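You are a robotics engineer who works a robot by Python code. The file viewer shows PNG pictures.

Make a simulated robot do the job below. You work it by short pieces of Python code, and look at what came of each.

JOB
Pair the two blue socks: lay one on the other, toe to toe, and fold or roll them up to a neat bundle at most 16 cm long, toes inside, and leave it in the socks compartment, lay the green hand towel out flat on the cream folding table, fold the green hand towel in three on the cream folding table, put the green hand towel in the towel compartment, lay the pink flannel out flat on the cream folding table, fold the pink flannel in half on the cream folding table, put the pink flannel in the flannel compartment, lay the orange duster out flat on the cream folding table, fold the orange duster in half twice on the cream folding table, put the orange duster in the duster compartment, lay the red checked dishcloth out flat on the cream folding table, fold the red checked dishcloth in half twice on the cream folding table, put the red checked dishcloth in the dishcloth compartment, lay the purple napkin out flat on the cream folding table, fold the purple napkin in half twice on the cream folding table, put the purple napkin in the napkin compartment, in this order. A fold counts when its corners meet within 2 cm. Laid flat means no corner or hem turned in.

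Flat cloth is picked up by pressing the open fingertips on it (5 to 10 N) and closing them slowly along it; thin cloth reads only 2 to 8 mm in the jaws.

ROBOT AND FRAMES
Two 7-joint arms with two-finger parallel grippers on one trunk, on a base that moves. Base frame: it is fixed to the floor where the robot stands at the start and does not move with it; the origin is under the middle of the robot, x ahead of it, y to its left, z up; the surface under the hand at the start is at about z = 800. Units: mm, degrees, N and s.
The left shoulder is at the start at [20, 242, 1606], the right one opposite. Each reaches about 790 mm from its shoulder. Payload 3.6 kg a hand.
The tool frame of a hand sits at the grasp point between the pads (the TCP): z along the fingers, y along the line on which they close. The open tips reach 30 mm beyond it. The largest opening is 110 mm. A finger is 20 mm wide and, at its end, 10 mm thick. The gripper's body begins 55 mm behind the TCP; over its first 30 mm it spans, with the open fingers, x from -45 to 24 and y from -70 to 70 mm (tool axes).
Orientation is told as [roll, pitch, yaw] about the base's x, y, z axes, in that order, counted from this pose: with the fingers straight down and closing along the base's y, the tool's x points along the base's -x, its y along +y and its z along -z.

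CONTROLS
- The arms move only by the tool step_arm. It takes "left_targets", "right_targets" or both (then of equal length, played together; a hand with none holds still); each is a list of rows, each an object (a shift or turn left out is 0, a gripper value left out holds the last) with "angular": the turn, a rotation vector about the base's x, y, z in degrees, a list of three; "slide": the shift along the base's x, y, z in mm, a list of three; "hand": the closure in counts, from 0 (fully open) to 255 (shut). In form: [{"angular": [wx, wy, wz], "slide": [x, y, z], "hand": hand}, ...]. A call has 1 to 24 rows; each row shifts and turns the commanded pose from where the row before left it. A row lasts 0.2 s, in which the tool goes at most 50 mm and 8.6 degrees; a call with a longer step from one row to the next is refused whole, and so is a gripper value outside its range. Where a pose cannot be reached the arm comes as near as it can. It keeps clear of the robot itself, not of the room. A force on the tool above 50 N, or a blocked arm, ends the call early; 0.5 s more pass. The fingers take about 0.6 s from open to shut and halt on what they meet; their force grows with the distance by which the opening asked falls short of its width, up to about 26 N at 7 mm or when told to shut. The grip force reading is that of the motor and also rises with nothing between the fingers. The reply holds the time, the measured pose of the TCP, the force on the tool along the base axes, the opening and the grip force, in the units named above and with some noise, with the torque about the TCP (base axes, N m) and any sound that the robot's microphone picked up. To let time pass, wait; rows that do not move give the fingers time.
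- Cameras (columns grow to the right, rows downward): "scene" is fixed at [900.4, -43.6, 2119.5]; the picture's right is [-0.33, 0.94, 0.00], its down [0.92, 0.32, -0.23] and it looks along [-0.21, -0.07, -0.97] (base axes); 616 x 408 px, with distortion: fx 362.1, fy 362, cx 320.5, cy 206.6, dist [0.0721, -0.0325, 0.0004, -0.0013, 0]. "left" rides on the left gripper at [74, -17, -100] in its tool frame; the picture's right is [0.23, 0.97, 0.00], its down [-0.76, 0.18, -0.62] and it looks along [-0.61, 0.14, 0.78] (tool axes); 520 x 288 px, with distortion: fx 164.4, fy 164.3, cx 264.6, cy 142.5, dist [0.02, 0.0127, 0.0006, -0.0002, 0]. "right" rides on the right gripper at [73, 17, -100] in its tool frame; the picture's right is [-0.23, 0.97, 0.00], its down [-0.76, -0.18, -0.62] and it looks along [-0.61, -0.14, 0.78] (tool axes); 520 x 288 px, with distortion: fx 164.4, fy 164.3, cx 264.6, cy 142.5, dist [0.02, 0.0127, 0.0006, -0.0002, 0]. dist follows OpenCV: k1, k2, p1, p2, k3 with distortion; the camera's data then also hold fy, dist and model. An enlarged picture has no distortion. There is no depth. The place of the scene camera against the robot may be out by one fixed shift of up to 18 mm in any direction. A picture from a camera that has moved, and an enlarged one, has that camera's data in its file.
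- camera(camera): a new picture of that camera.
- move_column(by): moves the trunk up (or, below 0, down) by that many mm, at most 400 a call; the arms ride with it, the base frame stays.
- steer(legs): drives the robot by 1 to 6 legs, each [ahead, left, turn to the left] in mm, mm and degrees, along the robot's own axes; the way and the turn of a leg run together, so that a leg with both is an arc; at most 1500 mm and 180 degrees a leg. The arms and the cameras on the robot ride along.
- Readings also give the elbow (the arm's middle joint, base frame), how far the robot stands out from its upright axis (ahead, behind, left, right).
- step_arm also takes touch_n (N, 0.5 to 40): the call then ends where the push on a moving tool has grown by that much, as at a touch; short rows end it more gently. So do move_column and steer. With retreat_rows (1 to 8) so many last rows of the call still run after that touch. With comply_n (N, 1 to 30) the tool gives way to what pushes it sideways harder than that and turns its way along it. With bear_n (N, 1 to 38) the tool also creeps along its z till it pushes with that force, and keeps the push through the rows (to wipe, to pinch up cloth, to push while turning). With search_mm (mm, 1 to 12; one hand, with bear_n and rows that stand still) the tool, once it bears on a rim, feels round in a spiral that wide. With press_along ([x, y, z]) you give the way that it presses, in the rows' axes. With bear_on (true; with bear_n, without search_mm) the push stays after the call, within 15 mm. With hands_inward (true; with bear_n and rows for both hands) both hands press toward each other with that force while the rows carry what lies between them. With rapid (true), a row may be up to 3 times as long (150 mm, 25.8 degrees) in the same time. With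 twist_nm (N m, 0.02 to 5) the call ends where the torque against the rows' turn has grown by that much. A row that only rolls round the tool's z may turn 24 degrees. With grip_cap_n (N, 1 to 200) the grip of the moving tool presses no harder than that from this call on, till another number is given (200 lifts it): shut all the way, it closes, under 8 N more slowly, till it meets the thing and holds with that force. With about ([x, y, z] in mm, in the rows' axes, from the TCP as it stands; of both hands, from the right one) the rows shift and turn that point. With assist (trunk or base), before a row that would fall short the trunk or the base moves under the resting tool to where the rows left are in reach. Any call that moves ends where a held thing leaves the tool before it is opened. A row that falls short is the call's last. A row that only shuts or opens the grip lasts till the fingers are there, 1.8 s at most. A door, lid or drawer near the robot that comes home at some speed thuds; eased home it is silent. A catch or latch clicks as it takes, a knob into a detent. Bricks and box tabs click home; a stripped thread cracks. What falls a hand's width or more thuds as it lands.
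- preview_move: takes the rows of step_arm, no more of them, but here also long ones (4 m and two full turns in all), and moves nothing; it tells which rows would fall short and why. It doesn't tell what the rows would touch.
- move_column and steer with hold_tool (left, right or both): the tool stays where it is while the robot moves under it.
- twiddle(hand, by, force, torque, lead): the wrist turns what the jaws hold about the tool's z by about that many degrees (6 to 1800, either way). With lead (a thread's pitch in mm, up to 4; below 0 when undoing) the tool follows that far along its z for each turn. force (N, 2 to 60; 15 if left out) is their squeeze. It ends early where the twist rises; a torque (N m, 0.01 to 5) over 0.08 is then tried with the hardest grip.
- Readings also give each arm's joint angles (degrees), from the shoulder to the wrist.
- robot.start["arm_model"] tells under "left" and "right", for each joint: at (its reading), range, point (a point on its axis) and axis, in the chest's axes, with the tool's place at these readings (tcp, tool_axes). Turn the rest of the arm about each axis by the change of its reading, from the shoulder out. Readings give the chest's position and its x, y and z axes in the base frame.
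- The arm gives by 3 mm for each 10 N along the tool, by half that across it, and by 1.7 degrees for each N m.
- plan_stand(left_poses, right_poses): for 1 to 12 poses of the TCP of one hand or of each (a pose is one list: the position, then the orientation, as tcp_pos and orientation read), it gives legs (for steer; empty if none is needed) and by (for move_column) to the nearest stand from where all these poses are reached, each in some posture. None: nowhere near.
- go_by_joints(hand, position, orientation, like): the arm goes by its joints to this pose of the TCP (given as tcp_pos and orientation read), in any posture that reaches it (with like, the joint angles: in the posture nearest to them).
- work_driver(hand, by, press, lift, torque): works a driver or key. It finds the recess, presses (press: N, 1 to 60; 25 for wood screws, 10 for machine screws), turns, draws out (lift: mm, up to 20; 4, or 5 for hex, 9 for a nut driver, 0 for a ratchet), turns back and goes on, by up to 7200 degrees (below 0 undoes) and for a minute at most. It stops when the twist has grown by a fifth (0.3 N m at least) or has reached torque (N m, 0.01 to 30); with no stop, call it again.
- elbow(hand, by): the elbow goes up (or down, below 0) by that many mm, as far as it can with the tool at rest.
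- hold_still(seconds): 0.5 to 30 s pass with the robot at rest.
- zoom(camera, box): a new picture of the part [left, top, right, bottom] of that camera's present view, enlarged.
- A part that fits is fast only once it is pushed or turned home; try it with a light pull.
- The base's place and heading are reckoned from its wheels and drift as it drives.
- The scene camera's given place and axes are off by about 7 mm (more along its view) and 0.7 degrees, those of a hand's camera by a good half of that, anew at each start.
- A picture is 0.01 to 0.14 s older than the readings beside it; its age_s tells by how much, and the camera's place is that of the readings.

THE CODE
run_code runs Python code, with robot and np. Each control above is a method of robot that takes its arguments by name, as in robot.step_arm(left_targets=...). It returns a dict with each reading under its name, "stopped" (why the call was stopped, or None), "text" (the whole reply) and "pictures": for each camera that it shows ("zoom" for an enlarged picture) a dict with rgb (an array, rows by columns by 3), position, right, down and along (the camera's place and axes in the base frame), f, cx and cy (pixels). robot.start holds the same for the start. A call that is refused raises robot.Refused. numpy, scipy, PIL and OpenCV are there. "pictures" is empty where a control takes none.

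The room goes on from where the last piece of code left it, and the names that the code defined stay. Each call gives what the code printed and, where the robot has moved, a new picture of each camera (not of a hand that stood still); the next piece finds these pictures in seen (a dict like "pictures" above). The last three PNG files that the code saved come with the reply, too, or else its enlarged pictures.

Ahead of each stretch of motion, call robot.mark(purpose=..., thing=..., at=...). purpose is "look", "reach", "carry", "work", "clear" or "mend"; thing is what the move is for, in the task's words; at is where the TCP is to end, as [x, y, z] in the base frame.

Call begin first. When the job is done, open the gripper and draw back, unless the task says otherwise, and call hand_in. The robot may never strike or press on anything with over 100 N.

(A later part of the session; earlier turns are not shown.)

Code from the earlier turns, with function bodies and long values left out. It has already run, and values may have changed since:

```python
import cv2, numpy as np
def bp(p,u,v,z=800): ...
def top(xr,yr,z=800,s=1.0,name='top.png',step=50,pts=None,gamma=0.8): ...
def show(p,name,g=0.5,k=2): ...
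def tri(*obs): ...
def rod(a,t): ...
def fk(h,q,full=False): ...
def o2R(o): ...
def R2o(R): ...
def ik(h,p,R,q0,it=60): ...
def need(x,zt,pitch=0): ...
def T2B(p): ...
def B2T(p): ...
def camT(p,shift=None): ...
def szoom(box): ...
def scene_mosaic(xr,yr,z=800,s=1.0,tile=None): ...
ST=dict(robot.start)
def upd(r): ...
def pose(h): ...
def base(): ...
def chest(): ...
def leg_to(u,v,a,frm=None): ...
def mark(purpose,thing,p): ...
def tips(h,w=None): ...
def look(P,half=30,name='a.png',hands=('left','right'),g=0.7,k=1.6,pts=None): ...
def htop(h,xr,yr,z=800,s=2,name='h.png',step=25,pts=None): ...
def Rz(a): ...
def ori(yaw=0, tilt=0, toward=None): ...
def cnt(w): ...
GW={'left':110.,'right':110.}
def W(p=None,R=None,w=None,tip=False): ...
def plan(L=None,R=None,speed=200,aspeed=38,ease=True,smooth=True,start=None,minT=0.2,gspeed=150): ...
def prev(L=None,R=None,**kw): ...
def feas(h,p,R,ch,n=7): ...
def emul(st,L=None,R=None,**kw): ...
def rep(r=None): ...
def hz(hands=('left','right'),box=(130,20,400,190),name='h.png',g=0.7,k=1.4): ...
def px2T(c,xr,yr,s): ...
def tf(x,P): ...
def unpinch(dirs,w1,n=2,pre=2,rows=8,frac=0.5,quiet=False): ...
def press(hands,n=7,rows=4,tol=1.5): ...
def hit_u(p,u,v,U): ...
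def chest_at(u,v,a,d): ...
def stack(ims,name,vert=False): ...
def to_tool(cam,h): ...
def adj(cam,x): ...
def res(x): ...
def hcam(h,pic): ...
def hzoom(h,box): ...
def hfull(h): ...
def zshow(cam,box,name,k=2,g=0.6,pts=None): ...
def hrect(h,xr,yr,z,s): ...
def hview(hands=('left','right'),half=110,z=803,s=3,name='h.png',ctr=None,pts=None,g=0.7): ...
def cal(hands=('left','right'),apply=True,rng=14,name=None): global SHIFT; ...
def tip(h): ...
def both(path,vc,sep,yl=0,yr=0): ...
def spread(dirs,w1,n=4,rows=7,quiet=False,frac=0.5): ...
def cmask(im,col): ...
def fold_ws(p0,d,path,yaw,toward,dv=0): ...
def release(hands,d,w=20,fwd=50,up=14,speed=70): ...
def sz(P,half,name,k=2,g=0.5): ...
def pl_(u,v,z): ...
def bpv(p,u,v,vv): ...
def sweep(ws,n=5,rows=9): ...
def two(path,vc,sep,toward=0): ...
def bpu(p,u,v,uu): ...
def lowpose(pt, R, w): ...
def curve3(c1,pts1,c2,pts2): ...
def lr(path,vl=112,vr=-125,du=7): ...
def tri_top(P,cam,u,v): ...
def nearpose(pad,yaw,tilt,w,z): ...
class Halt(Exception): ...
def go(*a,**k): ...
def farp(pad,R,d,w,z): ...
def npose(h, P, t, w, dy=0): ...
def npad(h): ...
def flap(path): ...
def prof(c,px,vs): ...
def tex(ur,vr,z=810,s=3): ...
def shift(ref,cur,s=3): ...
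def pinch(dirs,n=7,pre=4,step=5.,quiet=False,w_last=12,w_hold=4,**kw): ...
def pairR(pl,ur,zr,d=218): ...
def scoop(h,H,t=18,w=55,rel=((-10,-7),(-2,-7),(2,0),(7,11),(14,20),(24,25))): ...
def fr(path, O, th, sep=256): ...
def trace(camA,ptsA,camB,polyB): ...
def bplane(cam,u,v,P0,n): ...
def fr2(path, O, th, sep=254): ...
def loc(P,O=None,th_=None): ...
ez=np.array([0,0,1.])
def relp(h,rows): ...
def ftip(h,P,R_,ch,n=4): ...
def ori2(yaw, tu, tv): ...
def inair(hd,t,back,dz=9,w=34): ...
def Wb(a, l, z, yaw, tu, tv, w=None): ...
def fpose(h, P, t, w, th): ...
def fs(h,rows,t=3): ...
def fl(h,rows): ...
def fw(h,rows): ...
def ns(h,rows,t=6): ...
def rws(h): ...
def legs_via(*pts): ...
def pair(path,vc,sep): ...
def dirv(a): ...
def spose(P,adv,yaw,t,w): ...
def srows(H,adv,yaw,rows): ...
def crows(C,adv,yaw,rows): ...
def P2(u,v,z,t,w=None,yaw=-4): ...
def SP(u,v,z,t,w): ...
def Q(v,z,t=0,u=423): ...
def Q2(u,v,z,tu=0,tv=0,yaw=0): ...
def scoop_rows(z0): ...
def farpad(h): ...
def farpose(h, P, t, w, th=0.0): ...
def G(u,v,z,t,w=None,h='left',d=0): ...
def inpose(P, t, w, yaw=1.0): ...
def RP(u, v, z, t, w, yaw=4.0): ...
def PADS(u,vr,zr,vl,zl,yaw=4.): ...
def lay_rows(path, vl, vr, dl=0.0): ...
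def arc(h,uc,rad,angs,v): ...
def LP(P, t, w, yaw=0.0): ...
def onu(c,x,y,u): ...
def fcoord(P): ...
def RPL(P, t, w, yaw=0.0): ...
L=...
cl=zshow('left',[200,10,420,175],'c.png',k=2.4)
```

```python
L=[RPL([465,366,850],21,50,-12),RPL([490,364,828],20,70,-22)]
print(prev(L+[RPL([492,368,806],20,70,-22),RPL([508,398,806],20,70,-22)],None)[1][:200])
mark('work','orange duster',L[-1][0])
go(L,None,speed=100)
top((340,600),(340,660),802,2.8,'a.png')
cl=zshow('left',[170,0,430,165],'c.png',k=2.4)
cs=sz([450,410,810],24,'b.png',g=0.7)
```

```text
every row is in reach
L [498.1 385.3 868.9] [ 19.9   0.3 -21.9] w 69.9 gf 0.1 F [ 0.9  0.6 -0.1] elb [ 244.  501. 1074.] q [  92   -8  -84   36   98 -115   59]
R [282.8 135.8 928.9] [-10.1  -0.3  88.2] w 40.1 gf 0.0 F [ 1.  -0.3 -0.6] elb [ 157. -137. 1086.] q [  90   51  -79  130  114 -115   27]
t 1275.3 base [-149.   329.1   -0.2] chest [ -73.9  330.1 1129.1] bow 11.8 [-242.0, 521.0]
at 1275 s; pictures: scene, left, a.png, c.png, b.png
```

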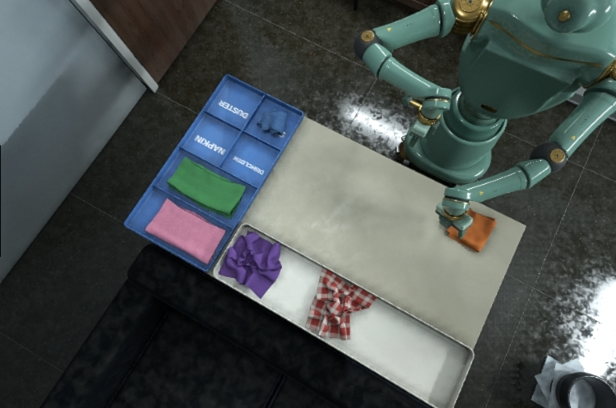

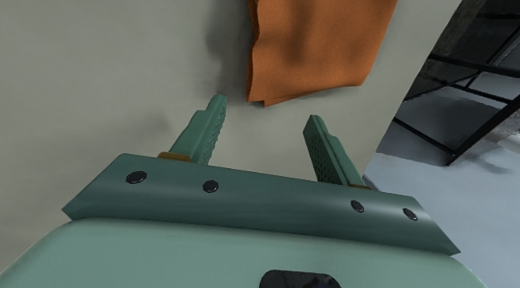

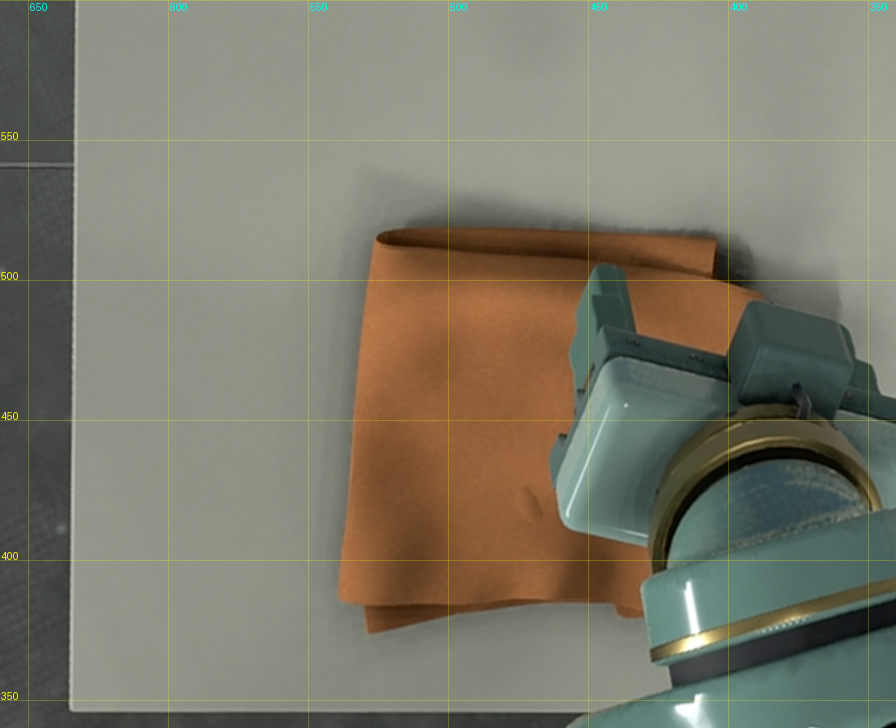

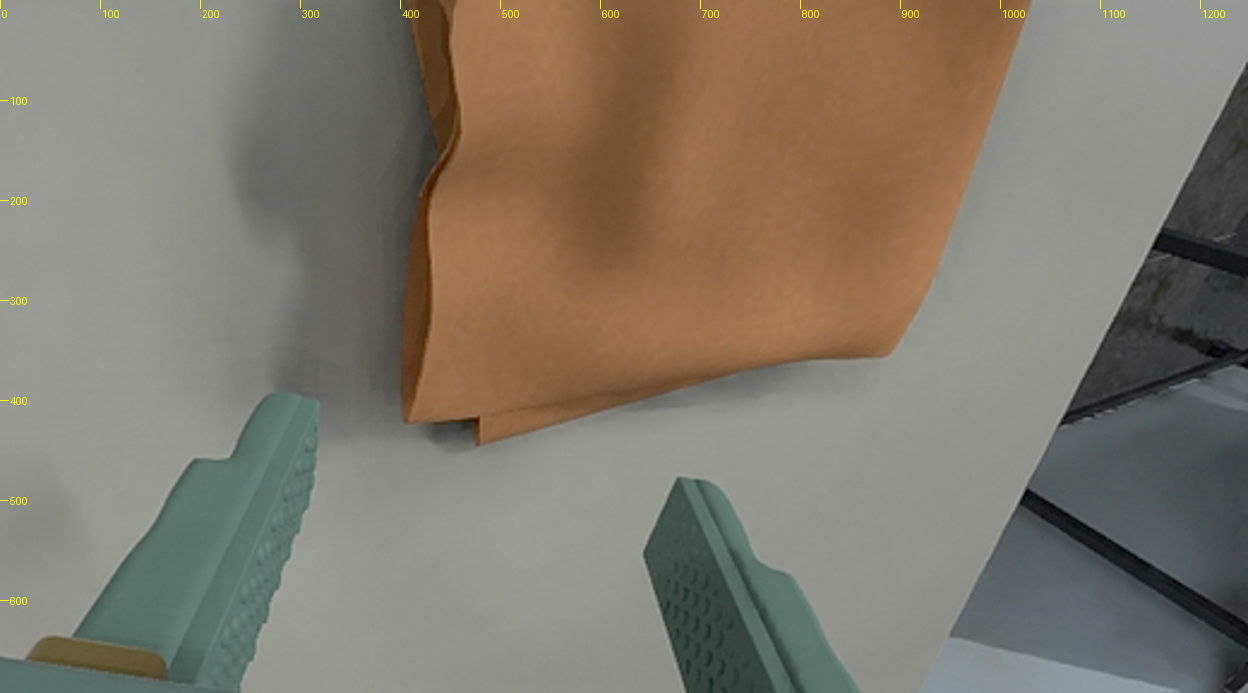

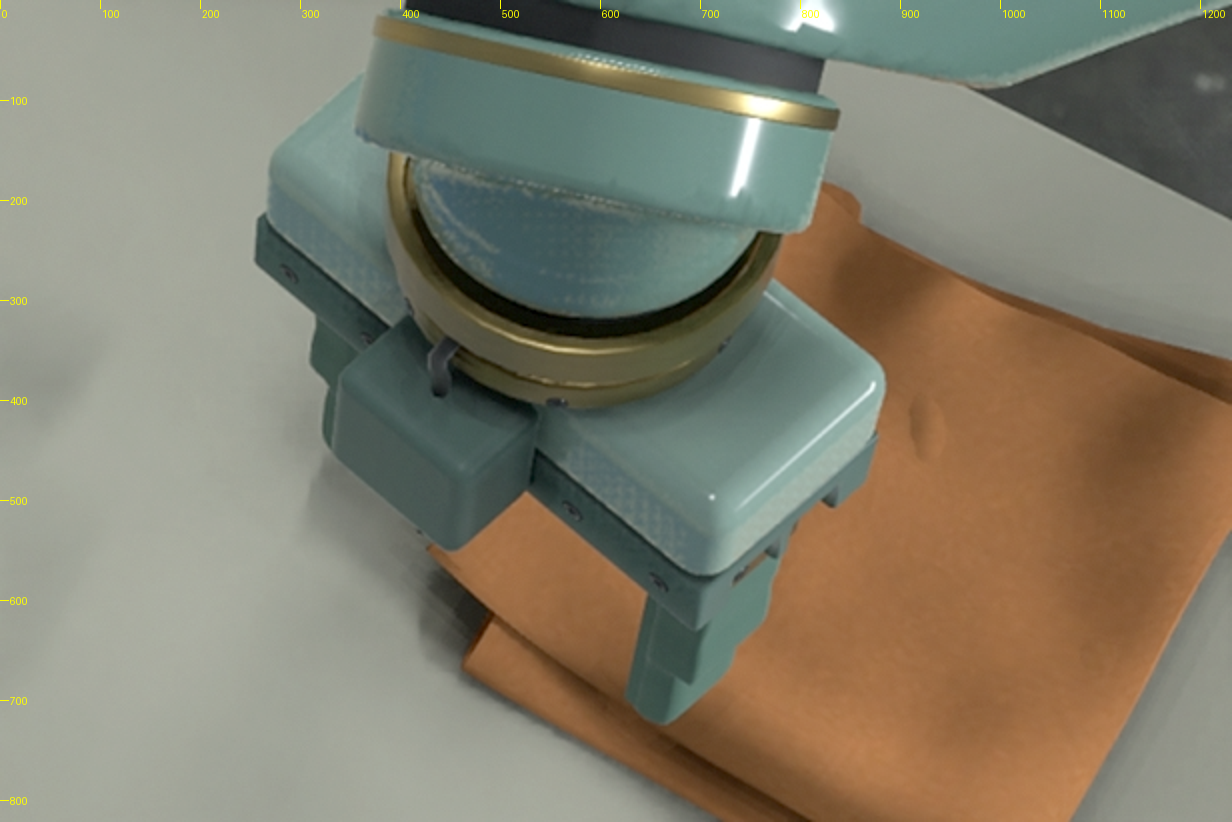

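```python
print('top',tri((cl,405,422),(cs,428,548)),'base',tri((cl,478,445),(cs,465,666)))
print(tips('left')[:,:2].mean(1))
```

```text
top (array([498.1, 384.4, 813.5]), array([0.6, 0.6])) base (array([515.2, 402.8, 805.3]), array([1.3, 1.3]))
[[489.5 364.4 828.8]
 [514.1 425.3 852.6]]
at 1275 s; pictures: none, as the robot has not moved
```

```python
L=[RPL([493,373,808],20,70,-22),RPL([498,385,806],20,70,-22),RPL([511,399,806],20,70,-22)]
mark('work','orange duster',L[-1][0])
go(L,None,speed=45)
cl=zshow('left',[170,0,430,165],'c.png',k=2.4)
cs=sz([480,430,810],24,'b.png',g=0.7)
```

```text
L [520.3 417.7 845.8] [ 19.6  -0.1 -22. ] w 69.9 gf 0.0 F [ 0.  -0.8  0.1] elb [ 244.  499. 1068.] q [  90   -8  -84   26   92 -106   48]
R [282.9 135.7 928.8] [-10.1  -0.3  88.1] w 40.1 gf 0.0 F [ 0.7 -0.2  0.6] elb [ 157. -137. 1086.] q [  90   51  -79  130  114 -115   27]
t 1277.3 base [-149.   329.    -0.2] chest [ -73.9  330.  1129.1] bow 11.8 [-242.0, 521.0]
at 1277 s; pictures: scene, left, c.png, b.png
```

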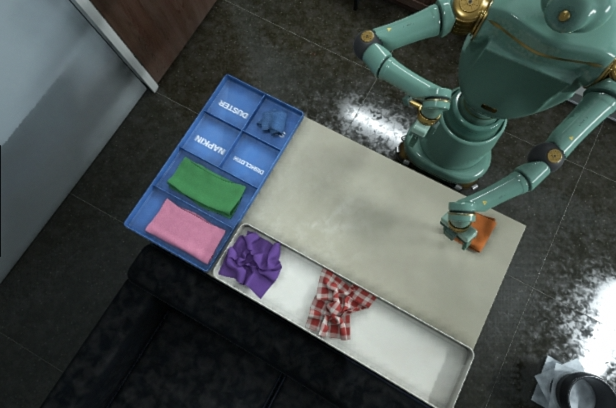

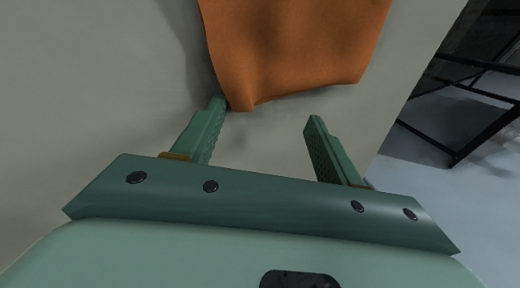

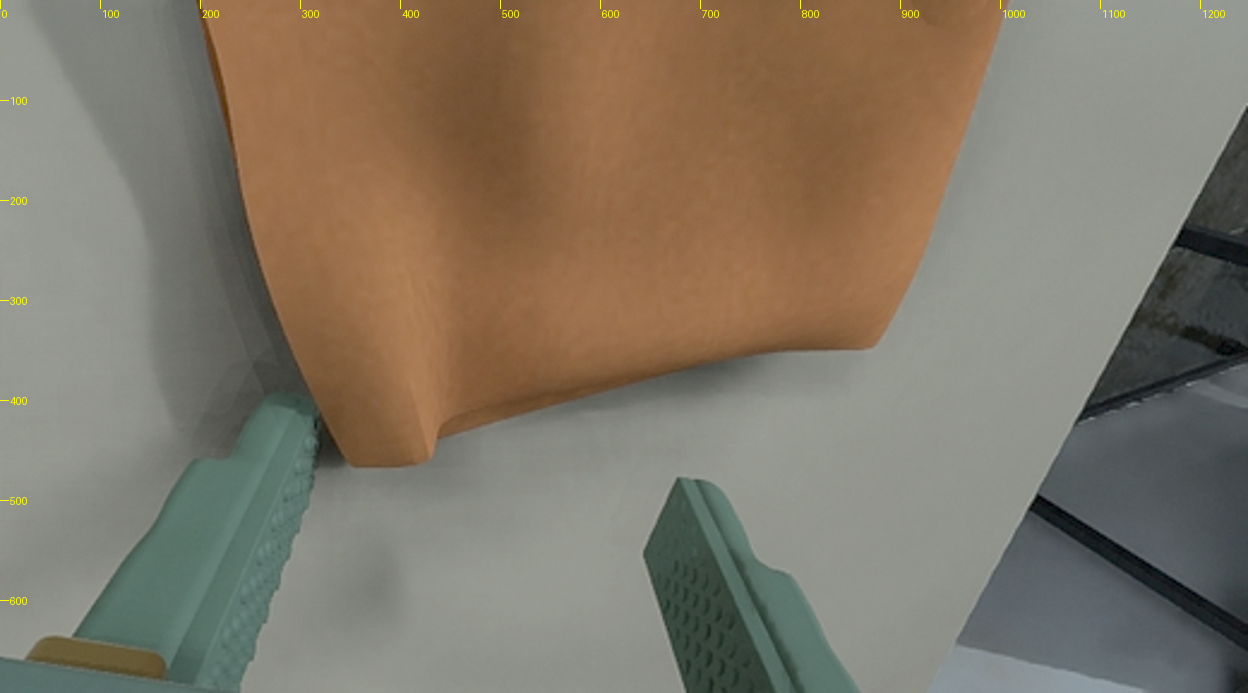

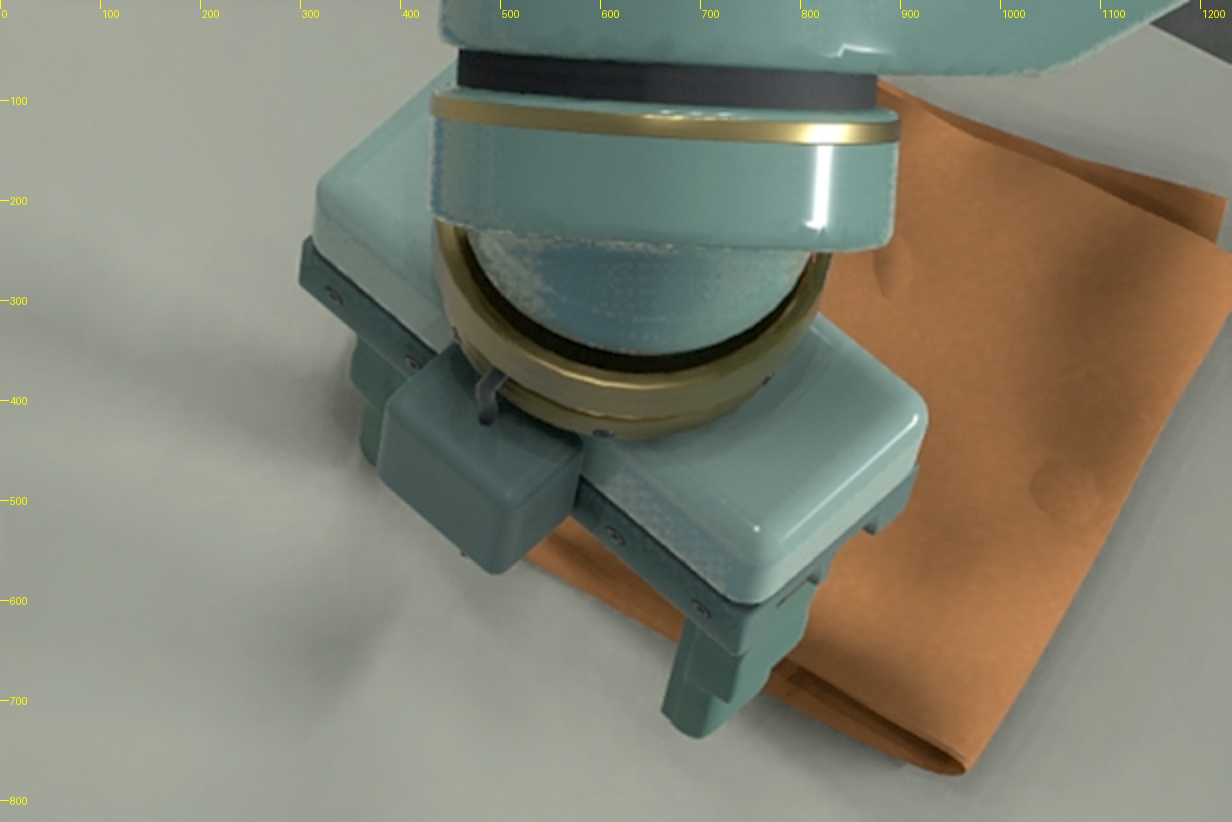

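```python
L=[RPL([507,388,808],20,70,-22),RPL([490,350,850],15,60,-40),W([450,330,885],ori(-60,8,30),50,tip=True)]
print(prev(L,None)[1][:200])
mark('clear','orange duster',L[-1][0])
go(L,None,speed=120)
top((340,600),(340,660),802,2.8,'a.png')
cl=zshow('left',[200,0,460,165],'c.png',k=2.4)
cs=sz([450,430,810],24,'b.png',g=0.7)
```

```text
every row is in reach
L [445.3 327.1 913.5] [  8.3   0.1 -60.3] w 50.0 gf 0.0 F [ 0.8 -0.7  0.9] elb [ 255.  549. 1076.] q [  91    1  -77   63  107 -119   40]
R [282.8 135.7 928.9] [-10.1  -0.3  88.1] w 40.1 gf 0.0 F [-0.7 -0.  -1.2] elb [ 157. -137. 1086.] q [  90   51  -79  130  114 -115   27]
t 1279.6 base [-149.   329.    -0.2] chest [ -73.9  330.  1129.1] bow 11.8 [-242.0, 521.0]
at 1280 s; pictures: scene, left, a.png, c.png, b.png
```

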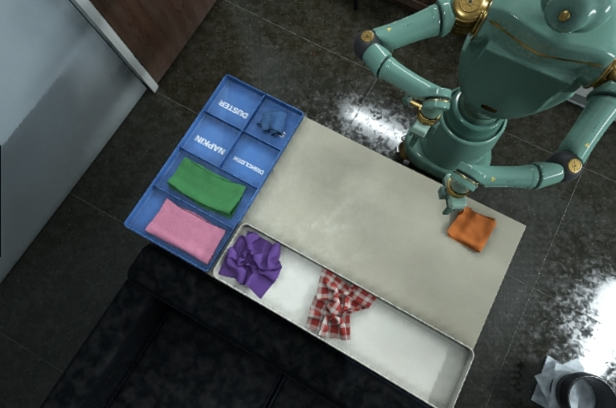

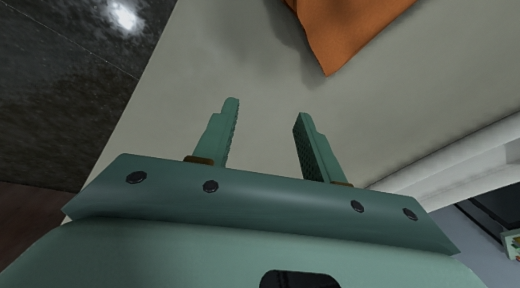

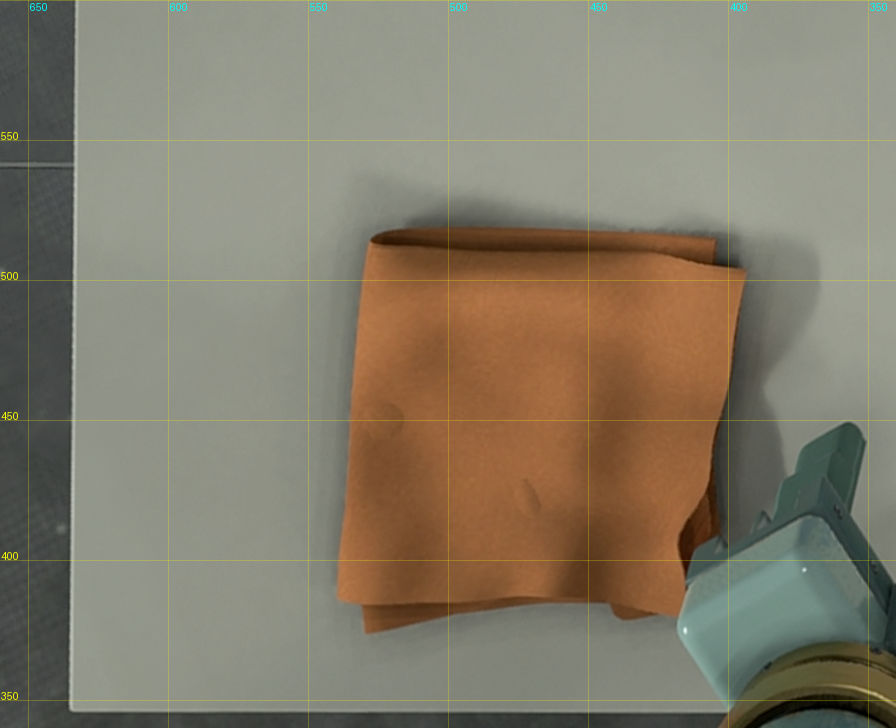

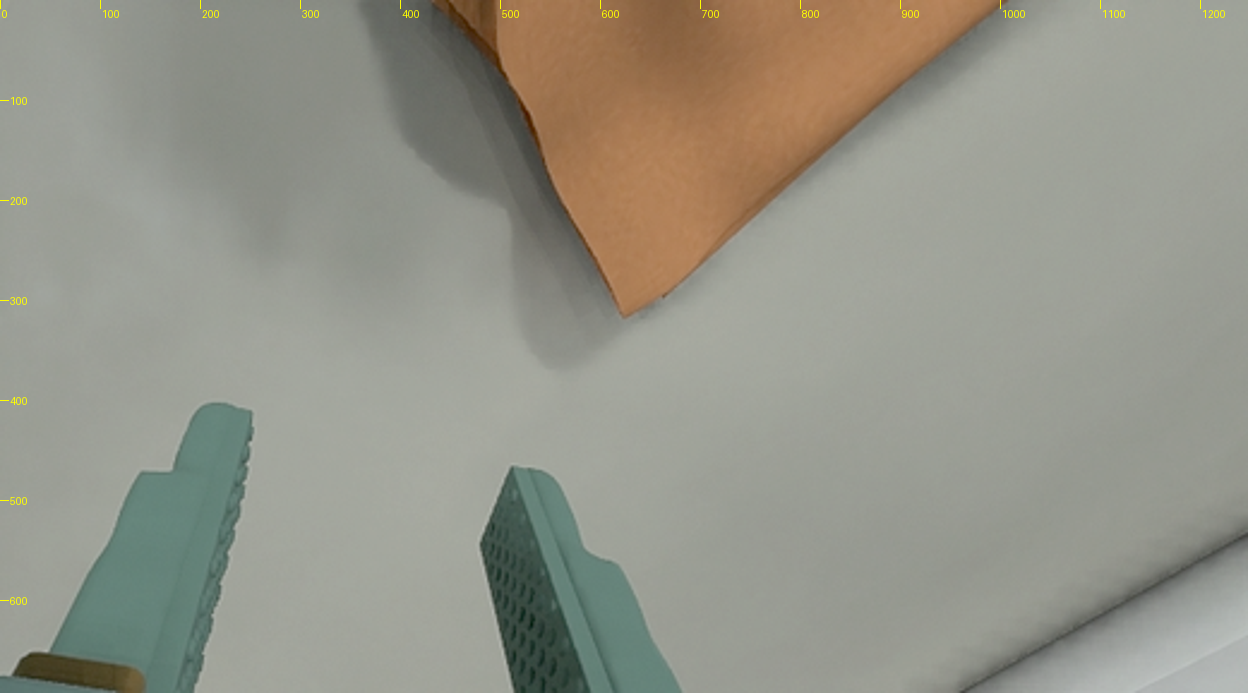

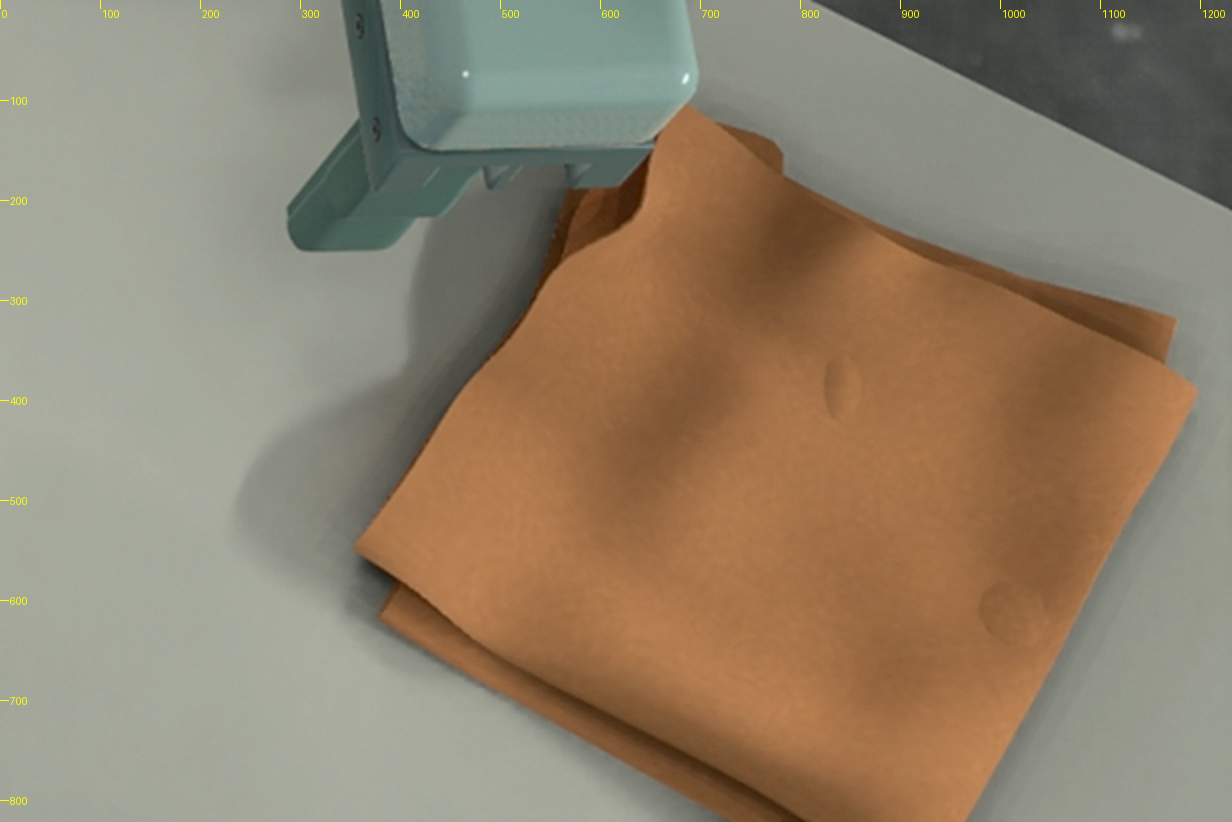

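```python
upd(robot.hold_still(seconds=1.0))
def NP(P,t,w,h='left',d=0): return npose(h,P,t,w,d)
for t in (60,70,78):
  for st in [(-150,330,0,480),(-200,330,0,480),(-250,330,0,480),(-150,230,0,480),(-200,230,0,480)]:
    print(t,st,emul(st,[G(400,462,830,0),G(330,450,850,35,50),NP([305,445,790],t,50),NP([343,445,779],t,50),NP([340,445,803],t,4),G(335,445,900,45,0),G(335,445,980,10,0)])[:150])
```

```text
60 (-150, 330, 0, 480) ok
60 (-200, 330, 0, 480) ok
60 (-250, 330, 0, 480) ok
60 (-150, 230, 0, 480) ok
60 (-200, 230, 0, 480) ok
70 (-150, 330, 0, 480) ok
70 (-200, 330, 0, 480) ok
70 (-250, 330, 0, 480) ok
70 (-150, 230, 0, 480) ok
70 (-200, 230, 0, 480) ok
78 (-150, 330, 0, 480) ok
78 (-200, 330, 0, 480) ok
78 (-250, 330, 0, 480) ok
78 (-150, 230, 0, 480) ok
78 (-200, 230, 0, 480) ok
at 1281 s; pictures: scene
```

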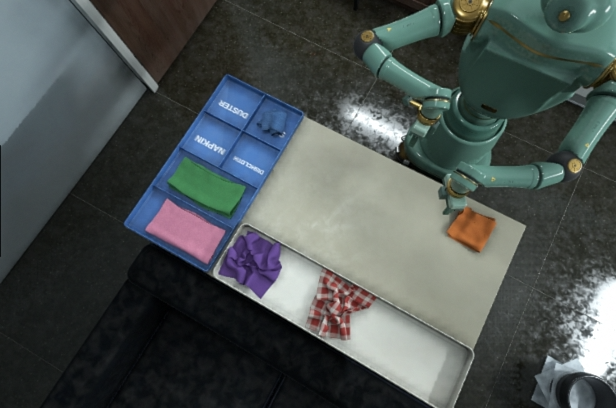

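```python
L=[W([462,420,862],ori(-82,3,30),50,tip=True),W([468,458,835],ori(-90,0,0),50,tip=True),W([468,460,808],ori(-90,0,0),50,tip=True)]
mark('reach','orange duster',L[-1][0])
go(L,None,speed=120,quiet=True)
r=press(['left'],n=3.5,rows=2);print(tip('left'))
N=7;sl=[float(x) for x in T2B(np.array([-67,0,0])/N)]
mark('work','orange duster',pose('left')[0]+[-67,0,0])
r=upd(robot.step_arm(left_targets=[{'slide':sl}]*N,bear_n=3.5));rep(r)
top((280,540),(340,660),802,2.8,'a.png')
cl=zshow('left',[110,10,370,200],'c.png',k=2.4)
```

```text
[467.5 460.2 802.1]
L [401.6 460.3 832.8] [ -0.1  -0.2 -89.8] w 49.9 gf 0.0 F [ 1.1 -0.9  3.1] elb [ 213.  683. 1009.] q [  76   26  -71   86  106 -117    4]
R [282.6 135.8 928.9] [-10.1  -0.3  88.1] w 40.1 gf 0.1 F [ 1.2 -0.   0.1] elb [ 157. -137. 1086.] q [  90   51  -79  130  114 -115   27]
t 1286.6 base [-149.   329.    -0.2] chest [ -74.1  330.1 1129.1] bow 11.8 [-242.0, 521.0]
at 1287 s; pictures: scene, left, a.png, c.png
```

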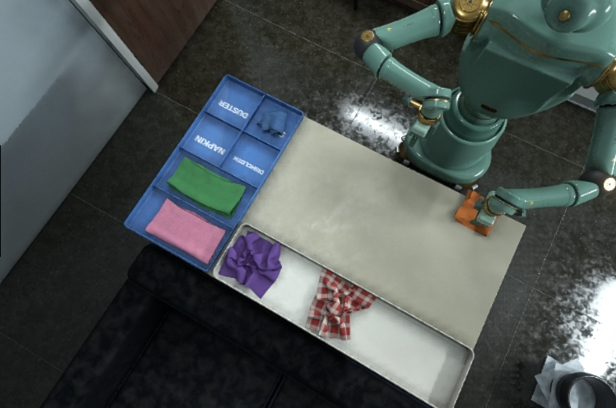

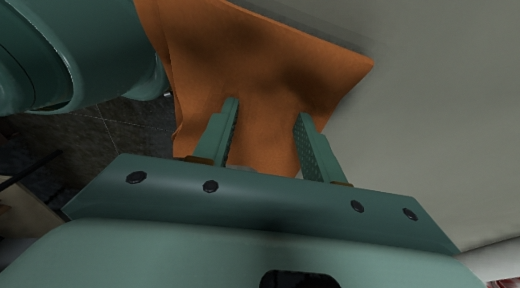

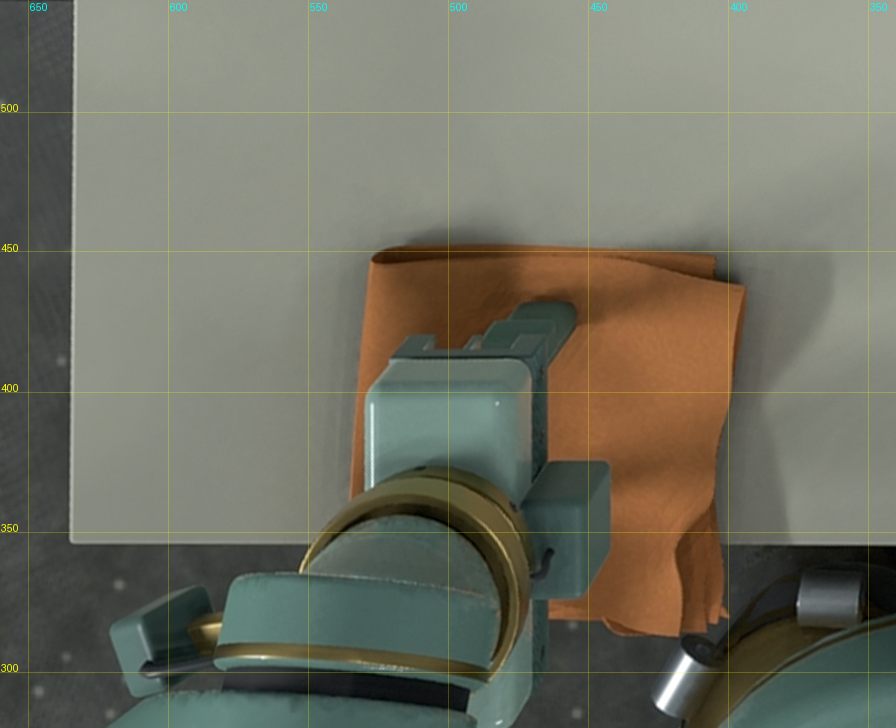

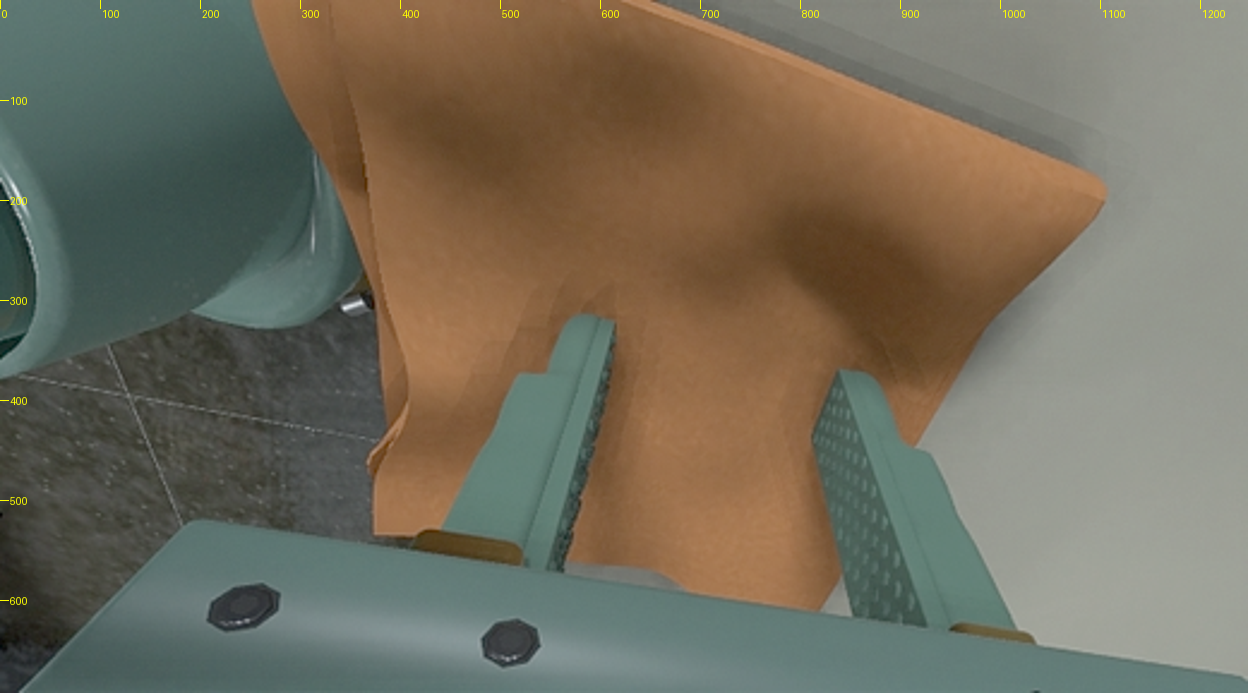

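```python
p=tip('left')
L=[W(p+[0,0,25],ori(-90,0,0),50,tip=True),G(350,455,858,25,54),G(300,450,840,55,56),NP([298,447,779],73,56)]
print(prev(L,None)[1][:200])
mark('reach','orange duster',L[-1][0])
go(L,None,speed=130)
top((260,520),(340,660),802,2.8,'a.png')
cl=zshow('left',[170,20,400,180],'c.png',k=2.4)
```

```text
every row is in reach
L [278. 447. 813.] [ 72.7   0.  -90. ] w 54.9 gf 0.1 F [-0.3  0.4  0. ] elb [140. 725. 934.] q [  59   35 -108  127    8 -124   55]
R [282.8 135.8 929. ] [-10.1  -0.3  88.2] w 40.1 gf 0.1 F [ 0.8 -0.2 -0.2] elb [ 157. -137. 1086.] q [  90   51  -79  130  114 -115   27]
t 1289.4 base [-149.   329.1   -0.2] chest [ -74.   330.  1129.1] bow 11.8 [-242.0, 521.0]
at 1289 s; pictures: scene, left, a.png, c.png
```

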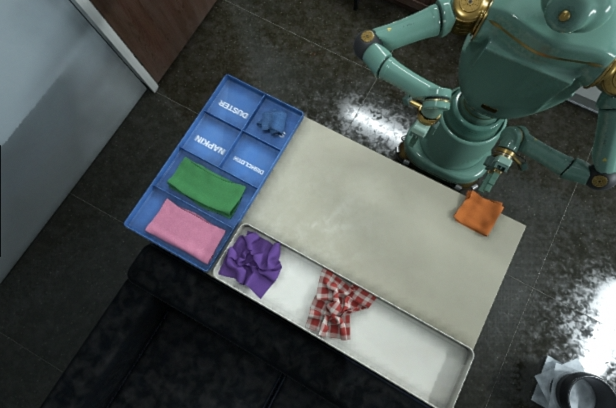

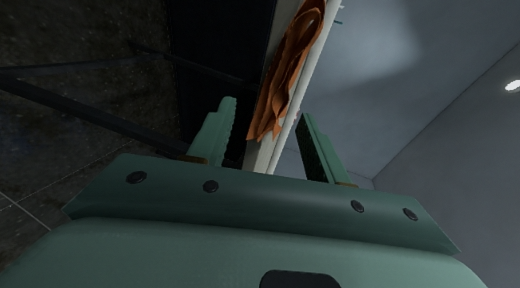

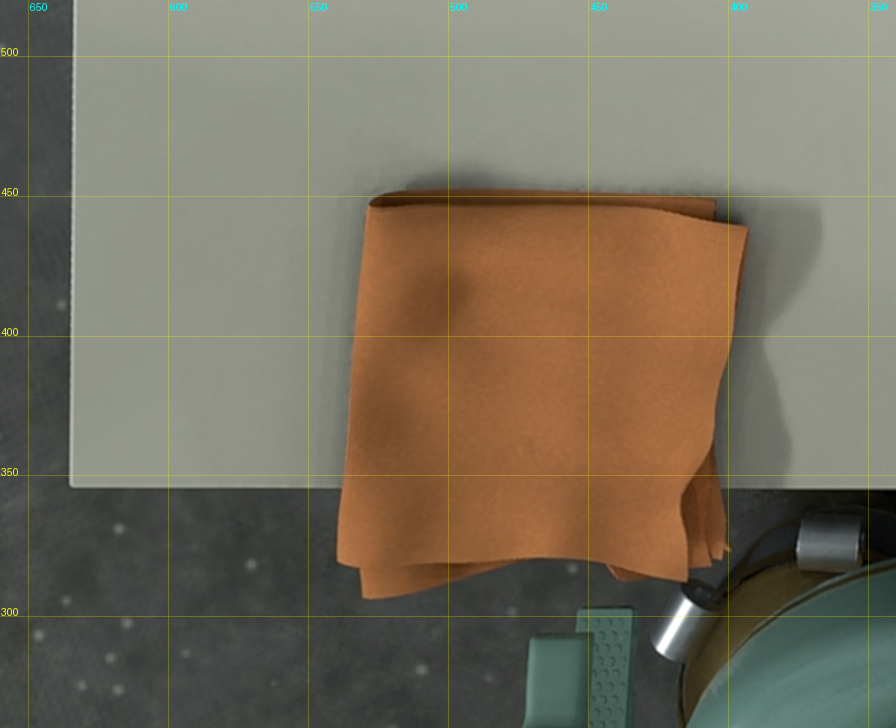

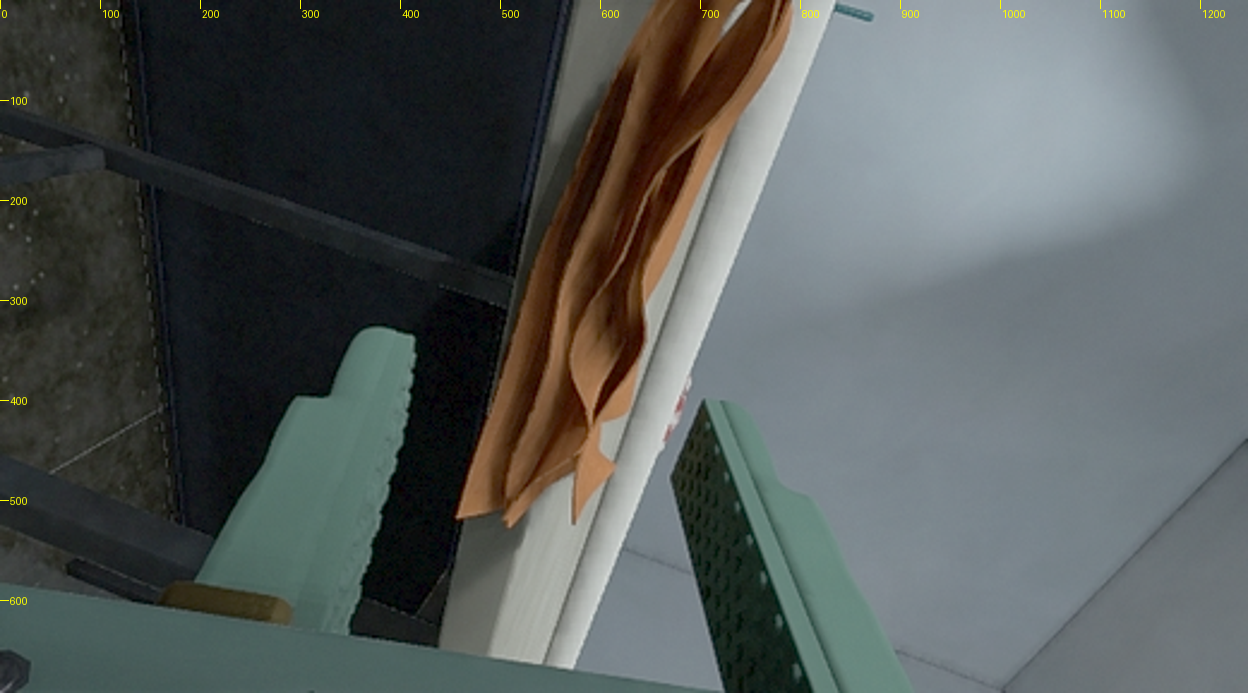

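```python
print(cl['position'])
for u in (322,328,334): print(u,'bottom',onu(cl,530,290,u).round(1),onu(cl,560,210,u).round(1),'corner',onu(cl,457,518,u).round(1),'top',onu(cl,645,310,u).round(1),onu(cl,575,524,u).round(1))
print('edge top',[bp(cl,490,650,z).round(1) for z in (799,801,803)],'edge bot',[onu(cl,440,645,u).round(1) for u in (346,350)],onu(cl,570,5,348).round(1))
print(tips('left')[:,:2].mean(1))
cs=sz([315,445,790],16,'a.png',g=0.7)
```

```text
[182.1 517.9 823.3]
322 bottom [322.  466.4 791.1] [322.  482.6 793.3] corner [322.  404.5 785.7] top [322.  470.  814.3] [322.  415.7 814.7]
328 bottom [328.  464.2 789.7] [328.  481.1 792. ] corner [328.  399.6 784.1] top [328. 468. 814.] [328.  411.3 814.3]
334 bottom [334.  461.9 788.3] [334.  479.6 790.7] corner [334.  394.7 782.5] top [334.  465.9 813.6] [334.  407.  813.9]
edge top [array([349.6, 332.8, 799. ]), array([335.8, 348. , 801. ]), array([322. , 363.3, 803. ])] edge bot [array([346. , 329.8, 782.3]), array([350. , 325.2, 781.3])] [348.  512.1 780.4]
[[298.5 447.  777.9]
 [314.8 447.  830.3]]
at 1289 s; pictures: a.png
```

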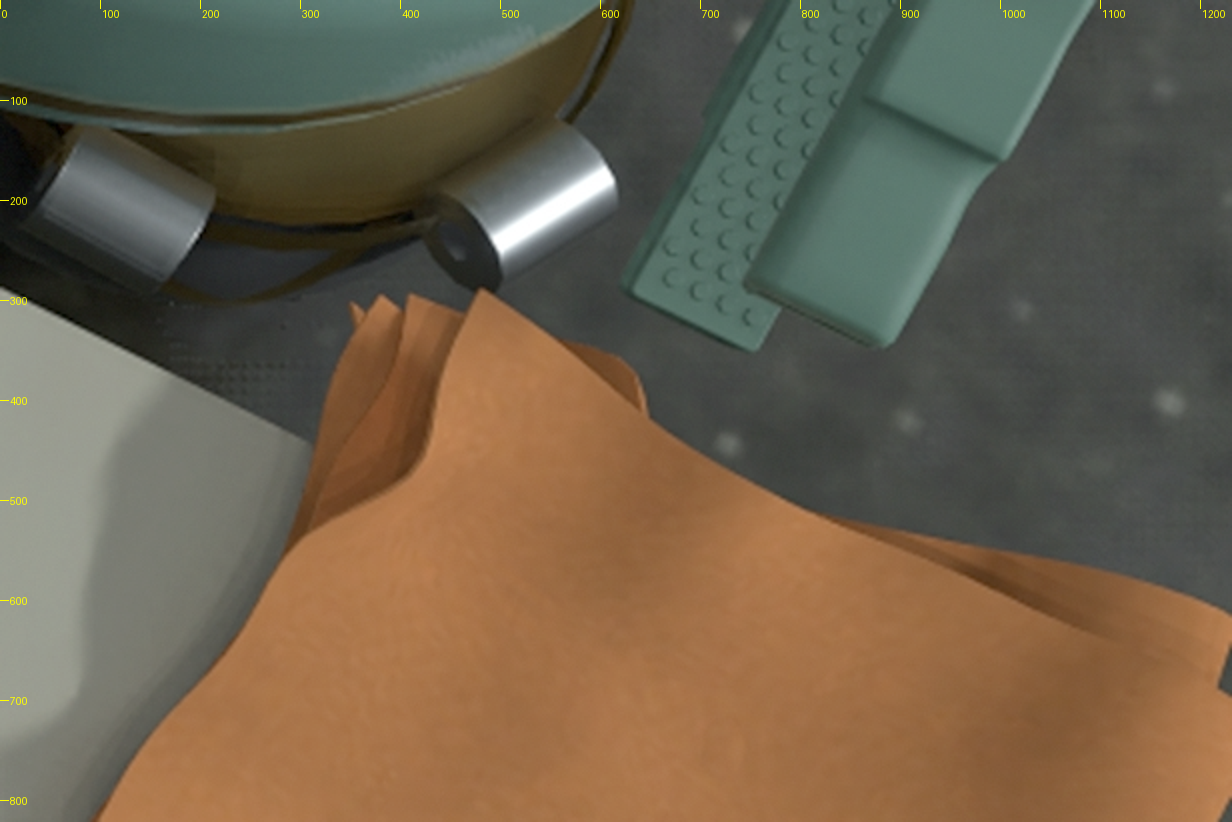

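```python
V3=446
L=[NP([325,V3,773],73,56),NP([348,V3,774],73,56)]
mark('reach','orange duster',L[-1][0])
go(L,None,speed=70,quiet=True)
print(tips('left')[:,:2].mean(1),B2T(ST['left_contact_force']))
L=[NP([347.5,V3,787],73,44),NP([346,V3,797],73,30),NP([345.5,V3,802],73,22)]
mark('work','orange duster',L[-1][0])
go(L,None,speed=40)
cl=zshow('left',[200,30,350,165],'c.png',k=2.4)
cs=sz([330,440,800],16,'a.png',g=0.7)
```

```text
[[346.8 446.4 773.7]
 [362.5 446.2 826.3]] [-0.8  0.8  0. ]
L [320.2 447.6 823. ] [ 72.6   0.  -90.1] w 21.6 gf 0.0 F [ 0.2 -0.6  0.2] elb [160. 725. 956.] q [  65   35 -107  123   11 -116   52]
R [282.7 135.8 928.9] [-10.1  -0.3  88.1] w 40.1 gf 0.1 F [ 0.5 -0.  -0.4] elb [ 157. -137. 1086.] q [  90   51  -79  130  114 -115   27]
t 1291.8 base [-149.   329.    -0.2] chest [ -74.1  330.1 1129.1] bow 11.8 [-242.0, 521.0]
at 1292 s; pictures: scene, left, c.png, a.png
```

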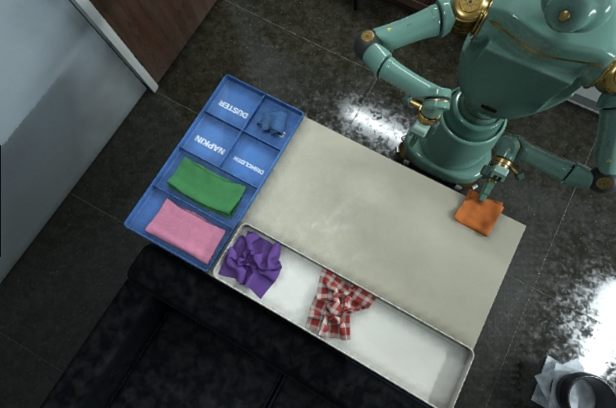

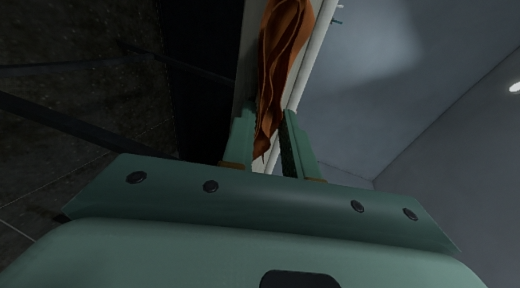

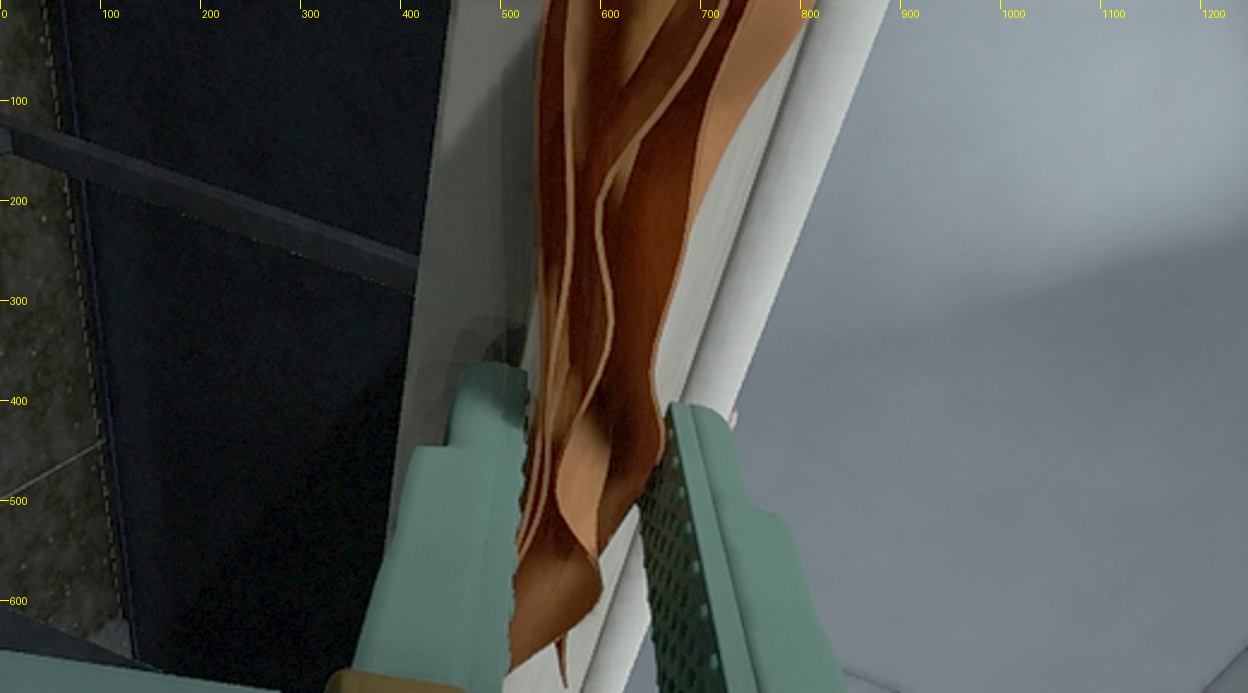

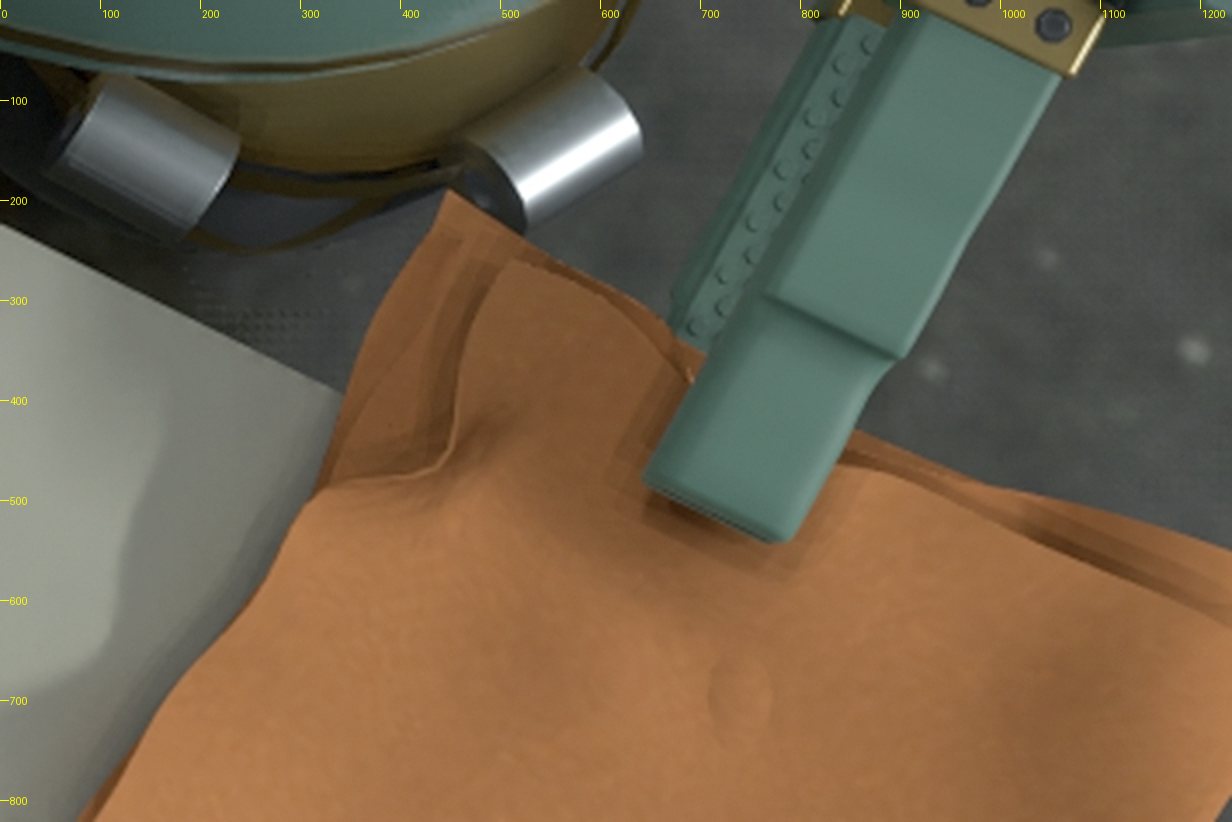

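```python
go([NP([348.5,V3,803],73,11)],None,speed=30,quiet=True)
s=[float(x) for x in T2B(np.array([-0.29,0,-0.956])*2.5)]
r=upd(robot.step_arm(left_targets=[{'hand':255,'slide':s},{'hand':255},{'hand':255}]));GW['left']=0;rep(r)
print(tip('left'))
cl=zshow('left',[200,30,350,165],'c.png',k=2.4)
cs=sz([350,450,800],22,'a.png',g=0.7)
```

```text
L [321.1 445.5 813.9] [ 73.3  -0.1 -89.8] w 3.4 gf 12.1 F [ 0.1  0.1 -0.5] elb [163. 719. 955.] q [  66   34 -108  122   10 -116   54]
R [282.7 135.9 929. ] [-10.1  -0.3  88.1] w 40.1 gf 0.1 F [0.1 0.2 0.3] elb [ 161. -139. 1086.] q [  90   51  -79  130  114 -116   27]
t 1293.2 base [-149.   329.    -0.2] chest [ -73.9  330.2 1128.7] bow 11.8 [-242.0, 521.0]
[349.8 445.6 805.3]
at 1293 s; pictures: scene, left, c.png, a.png
```

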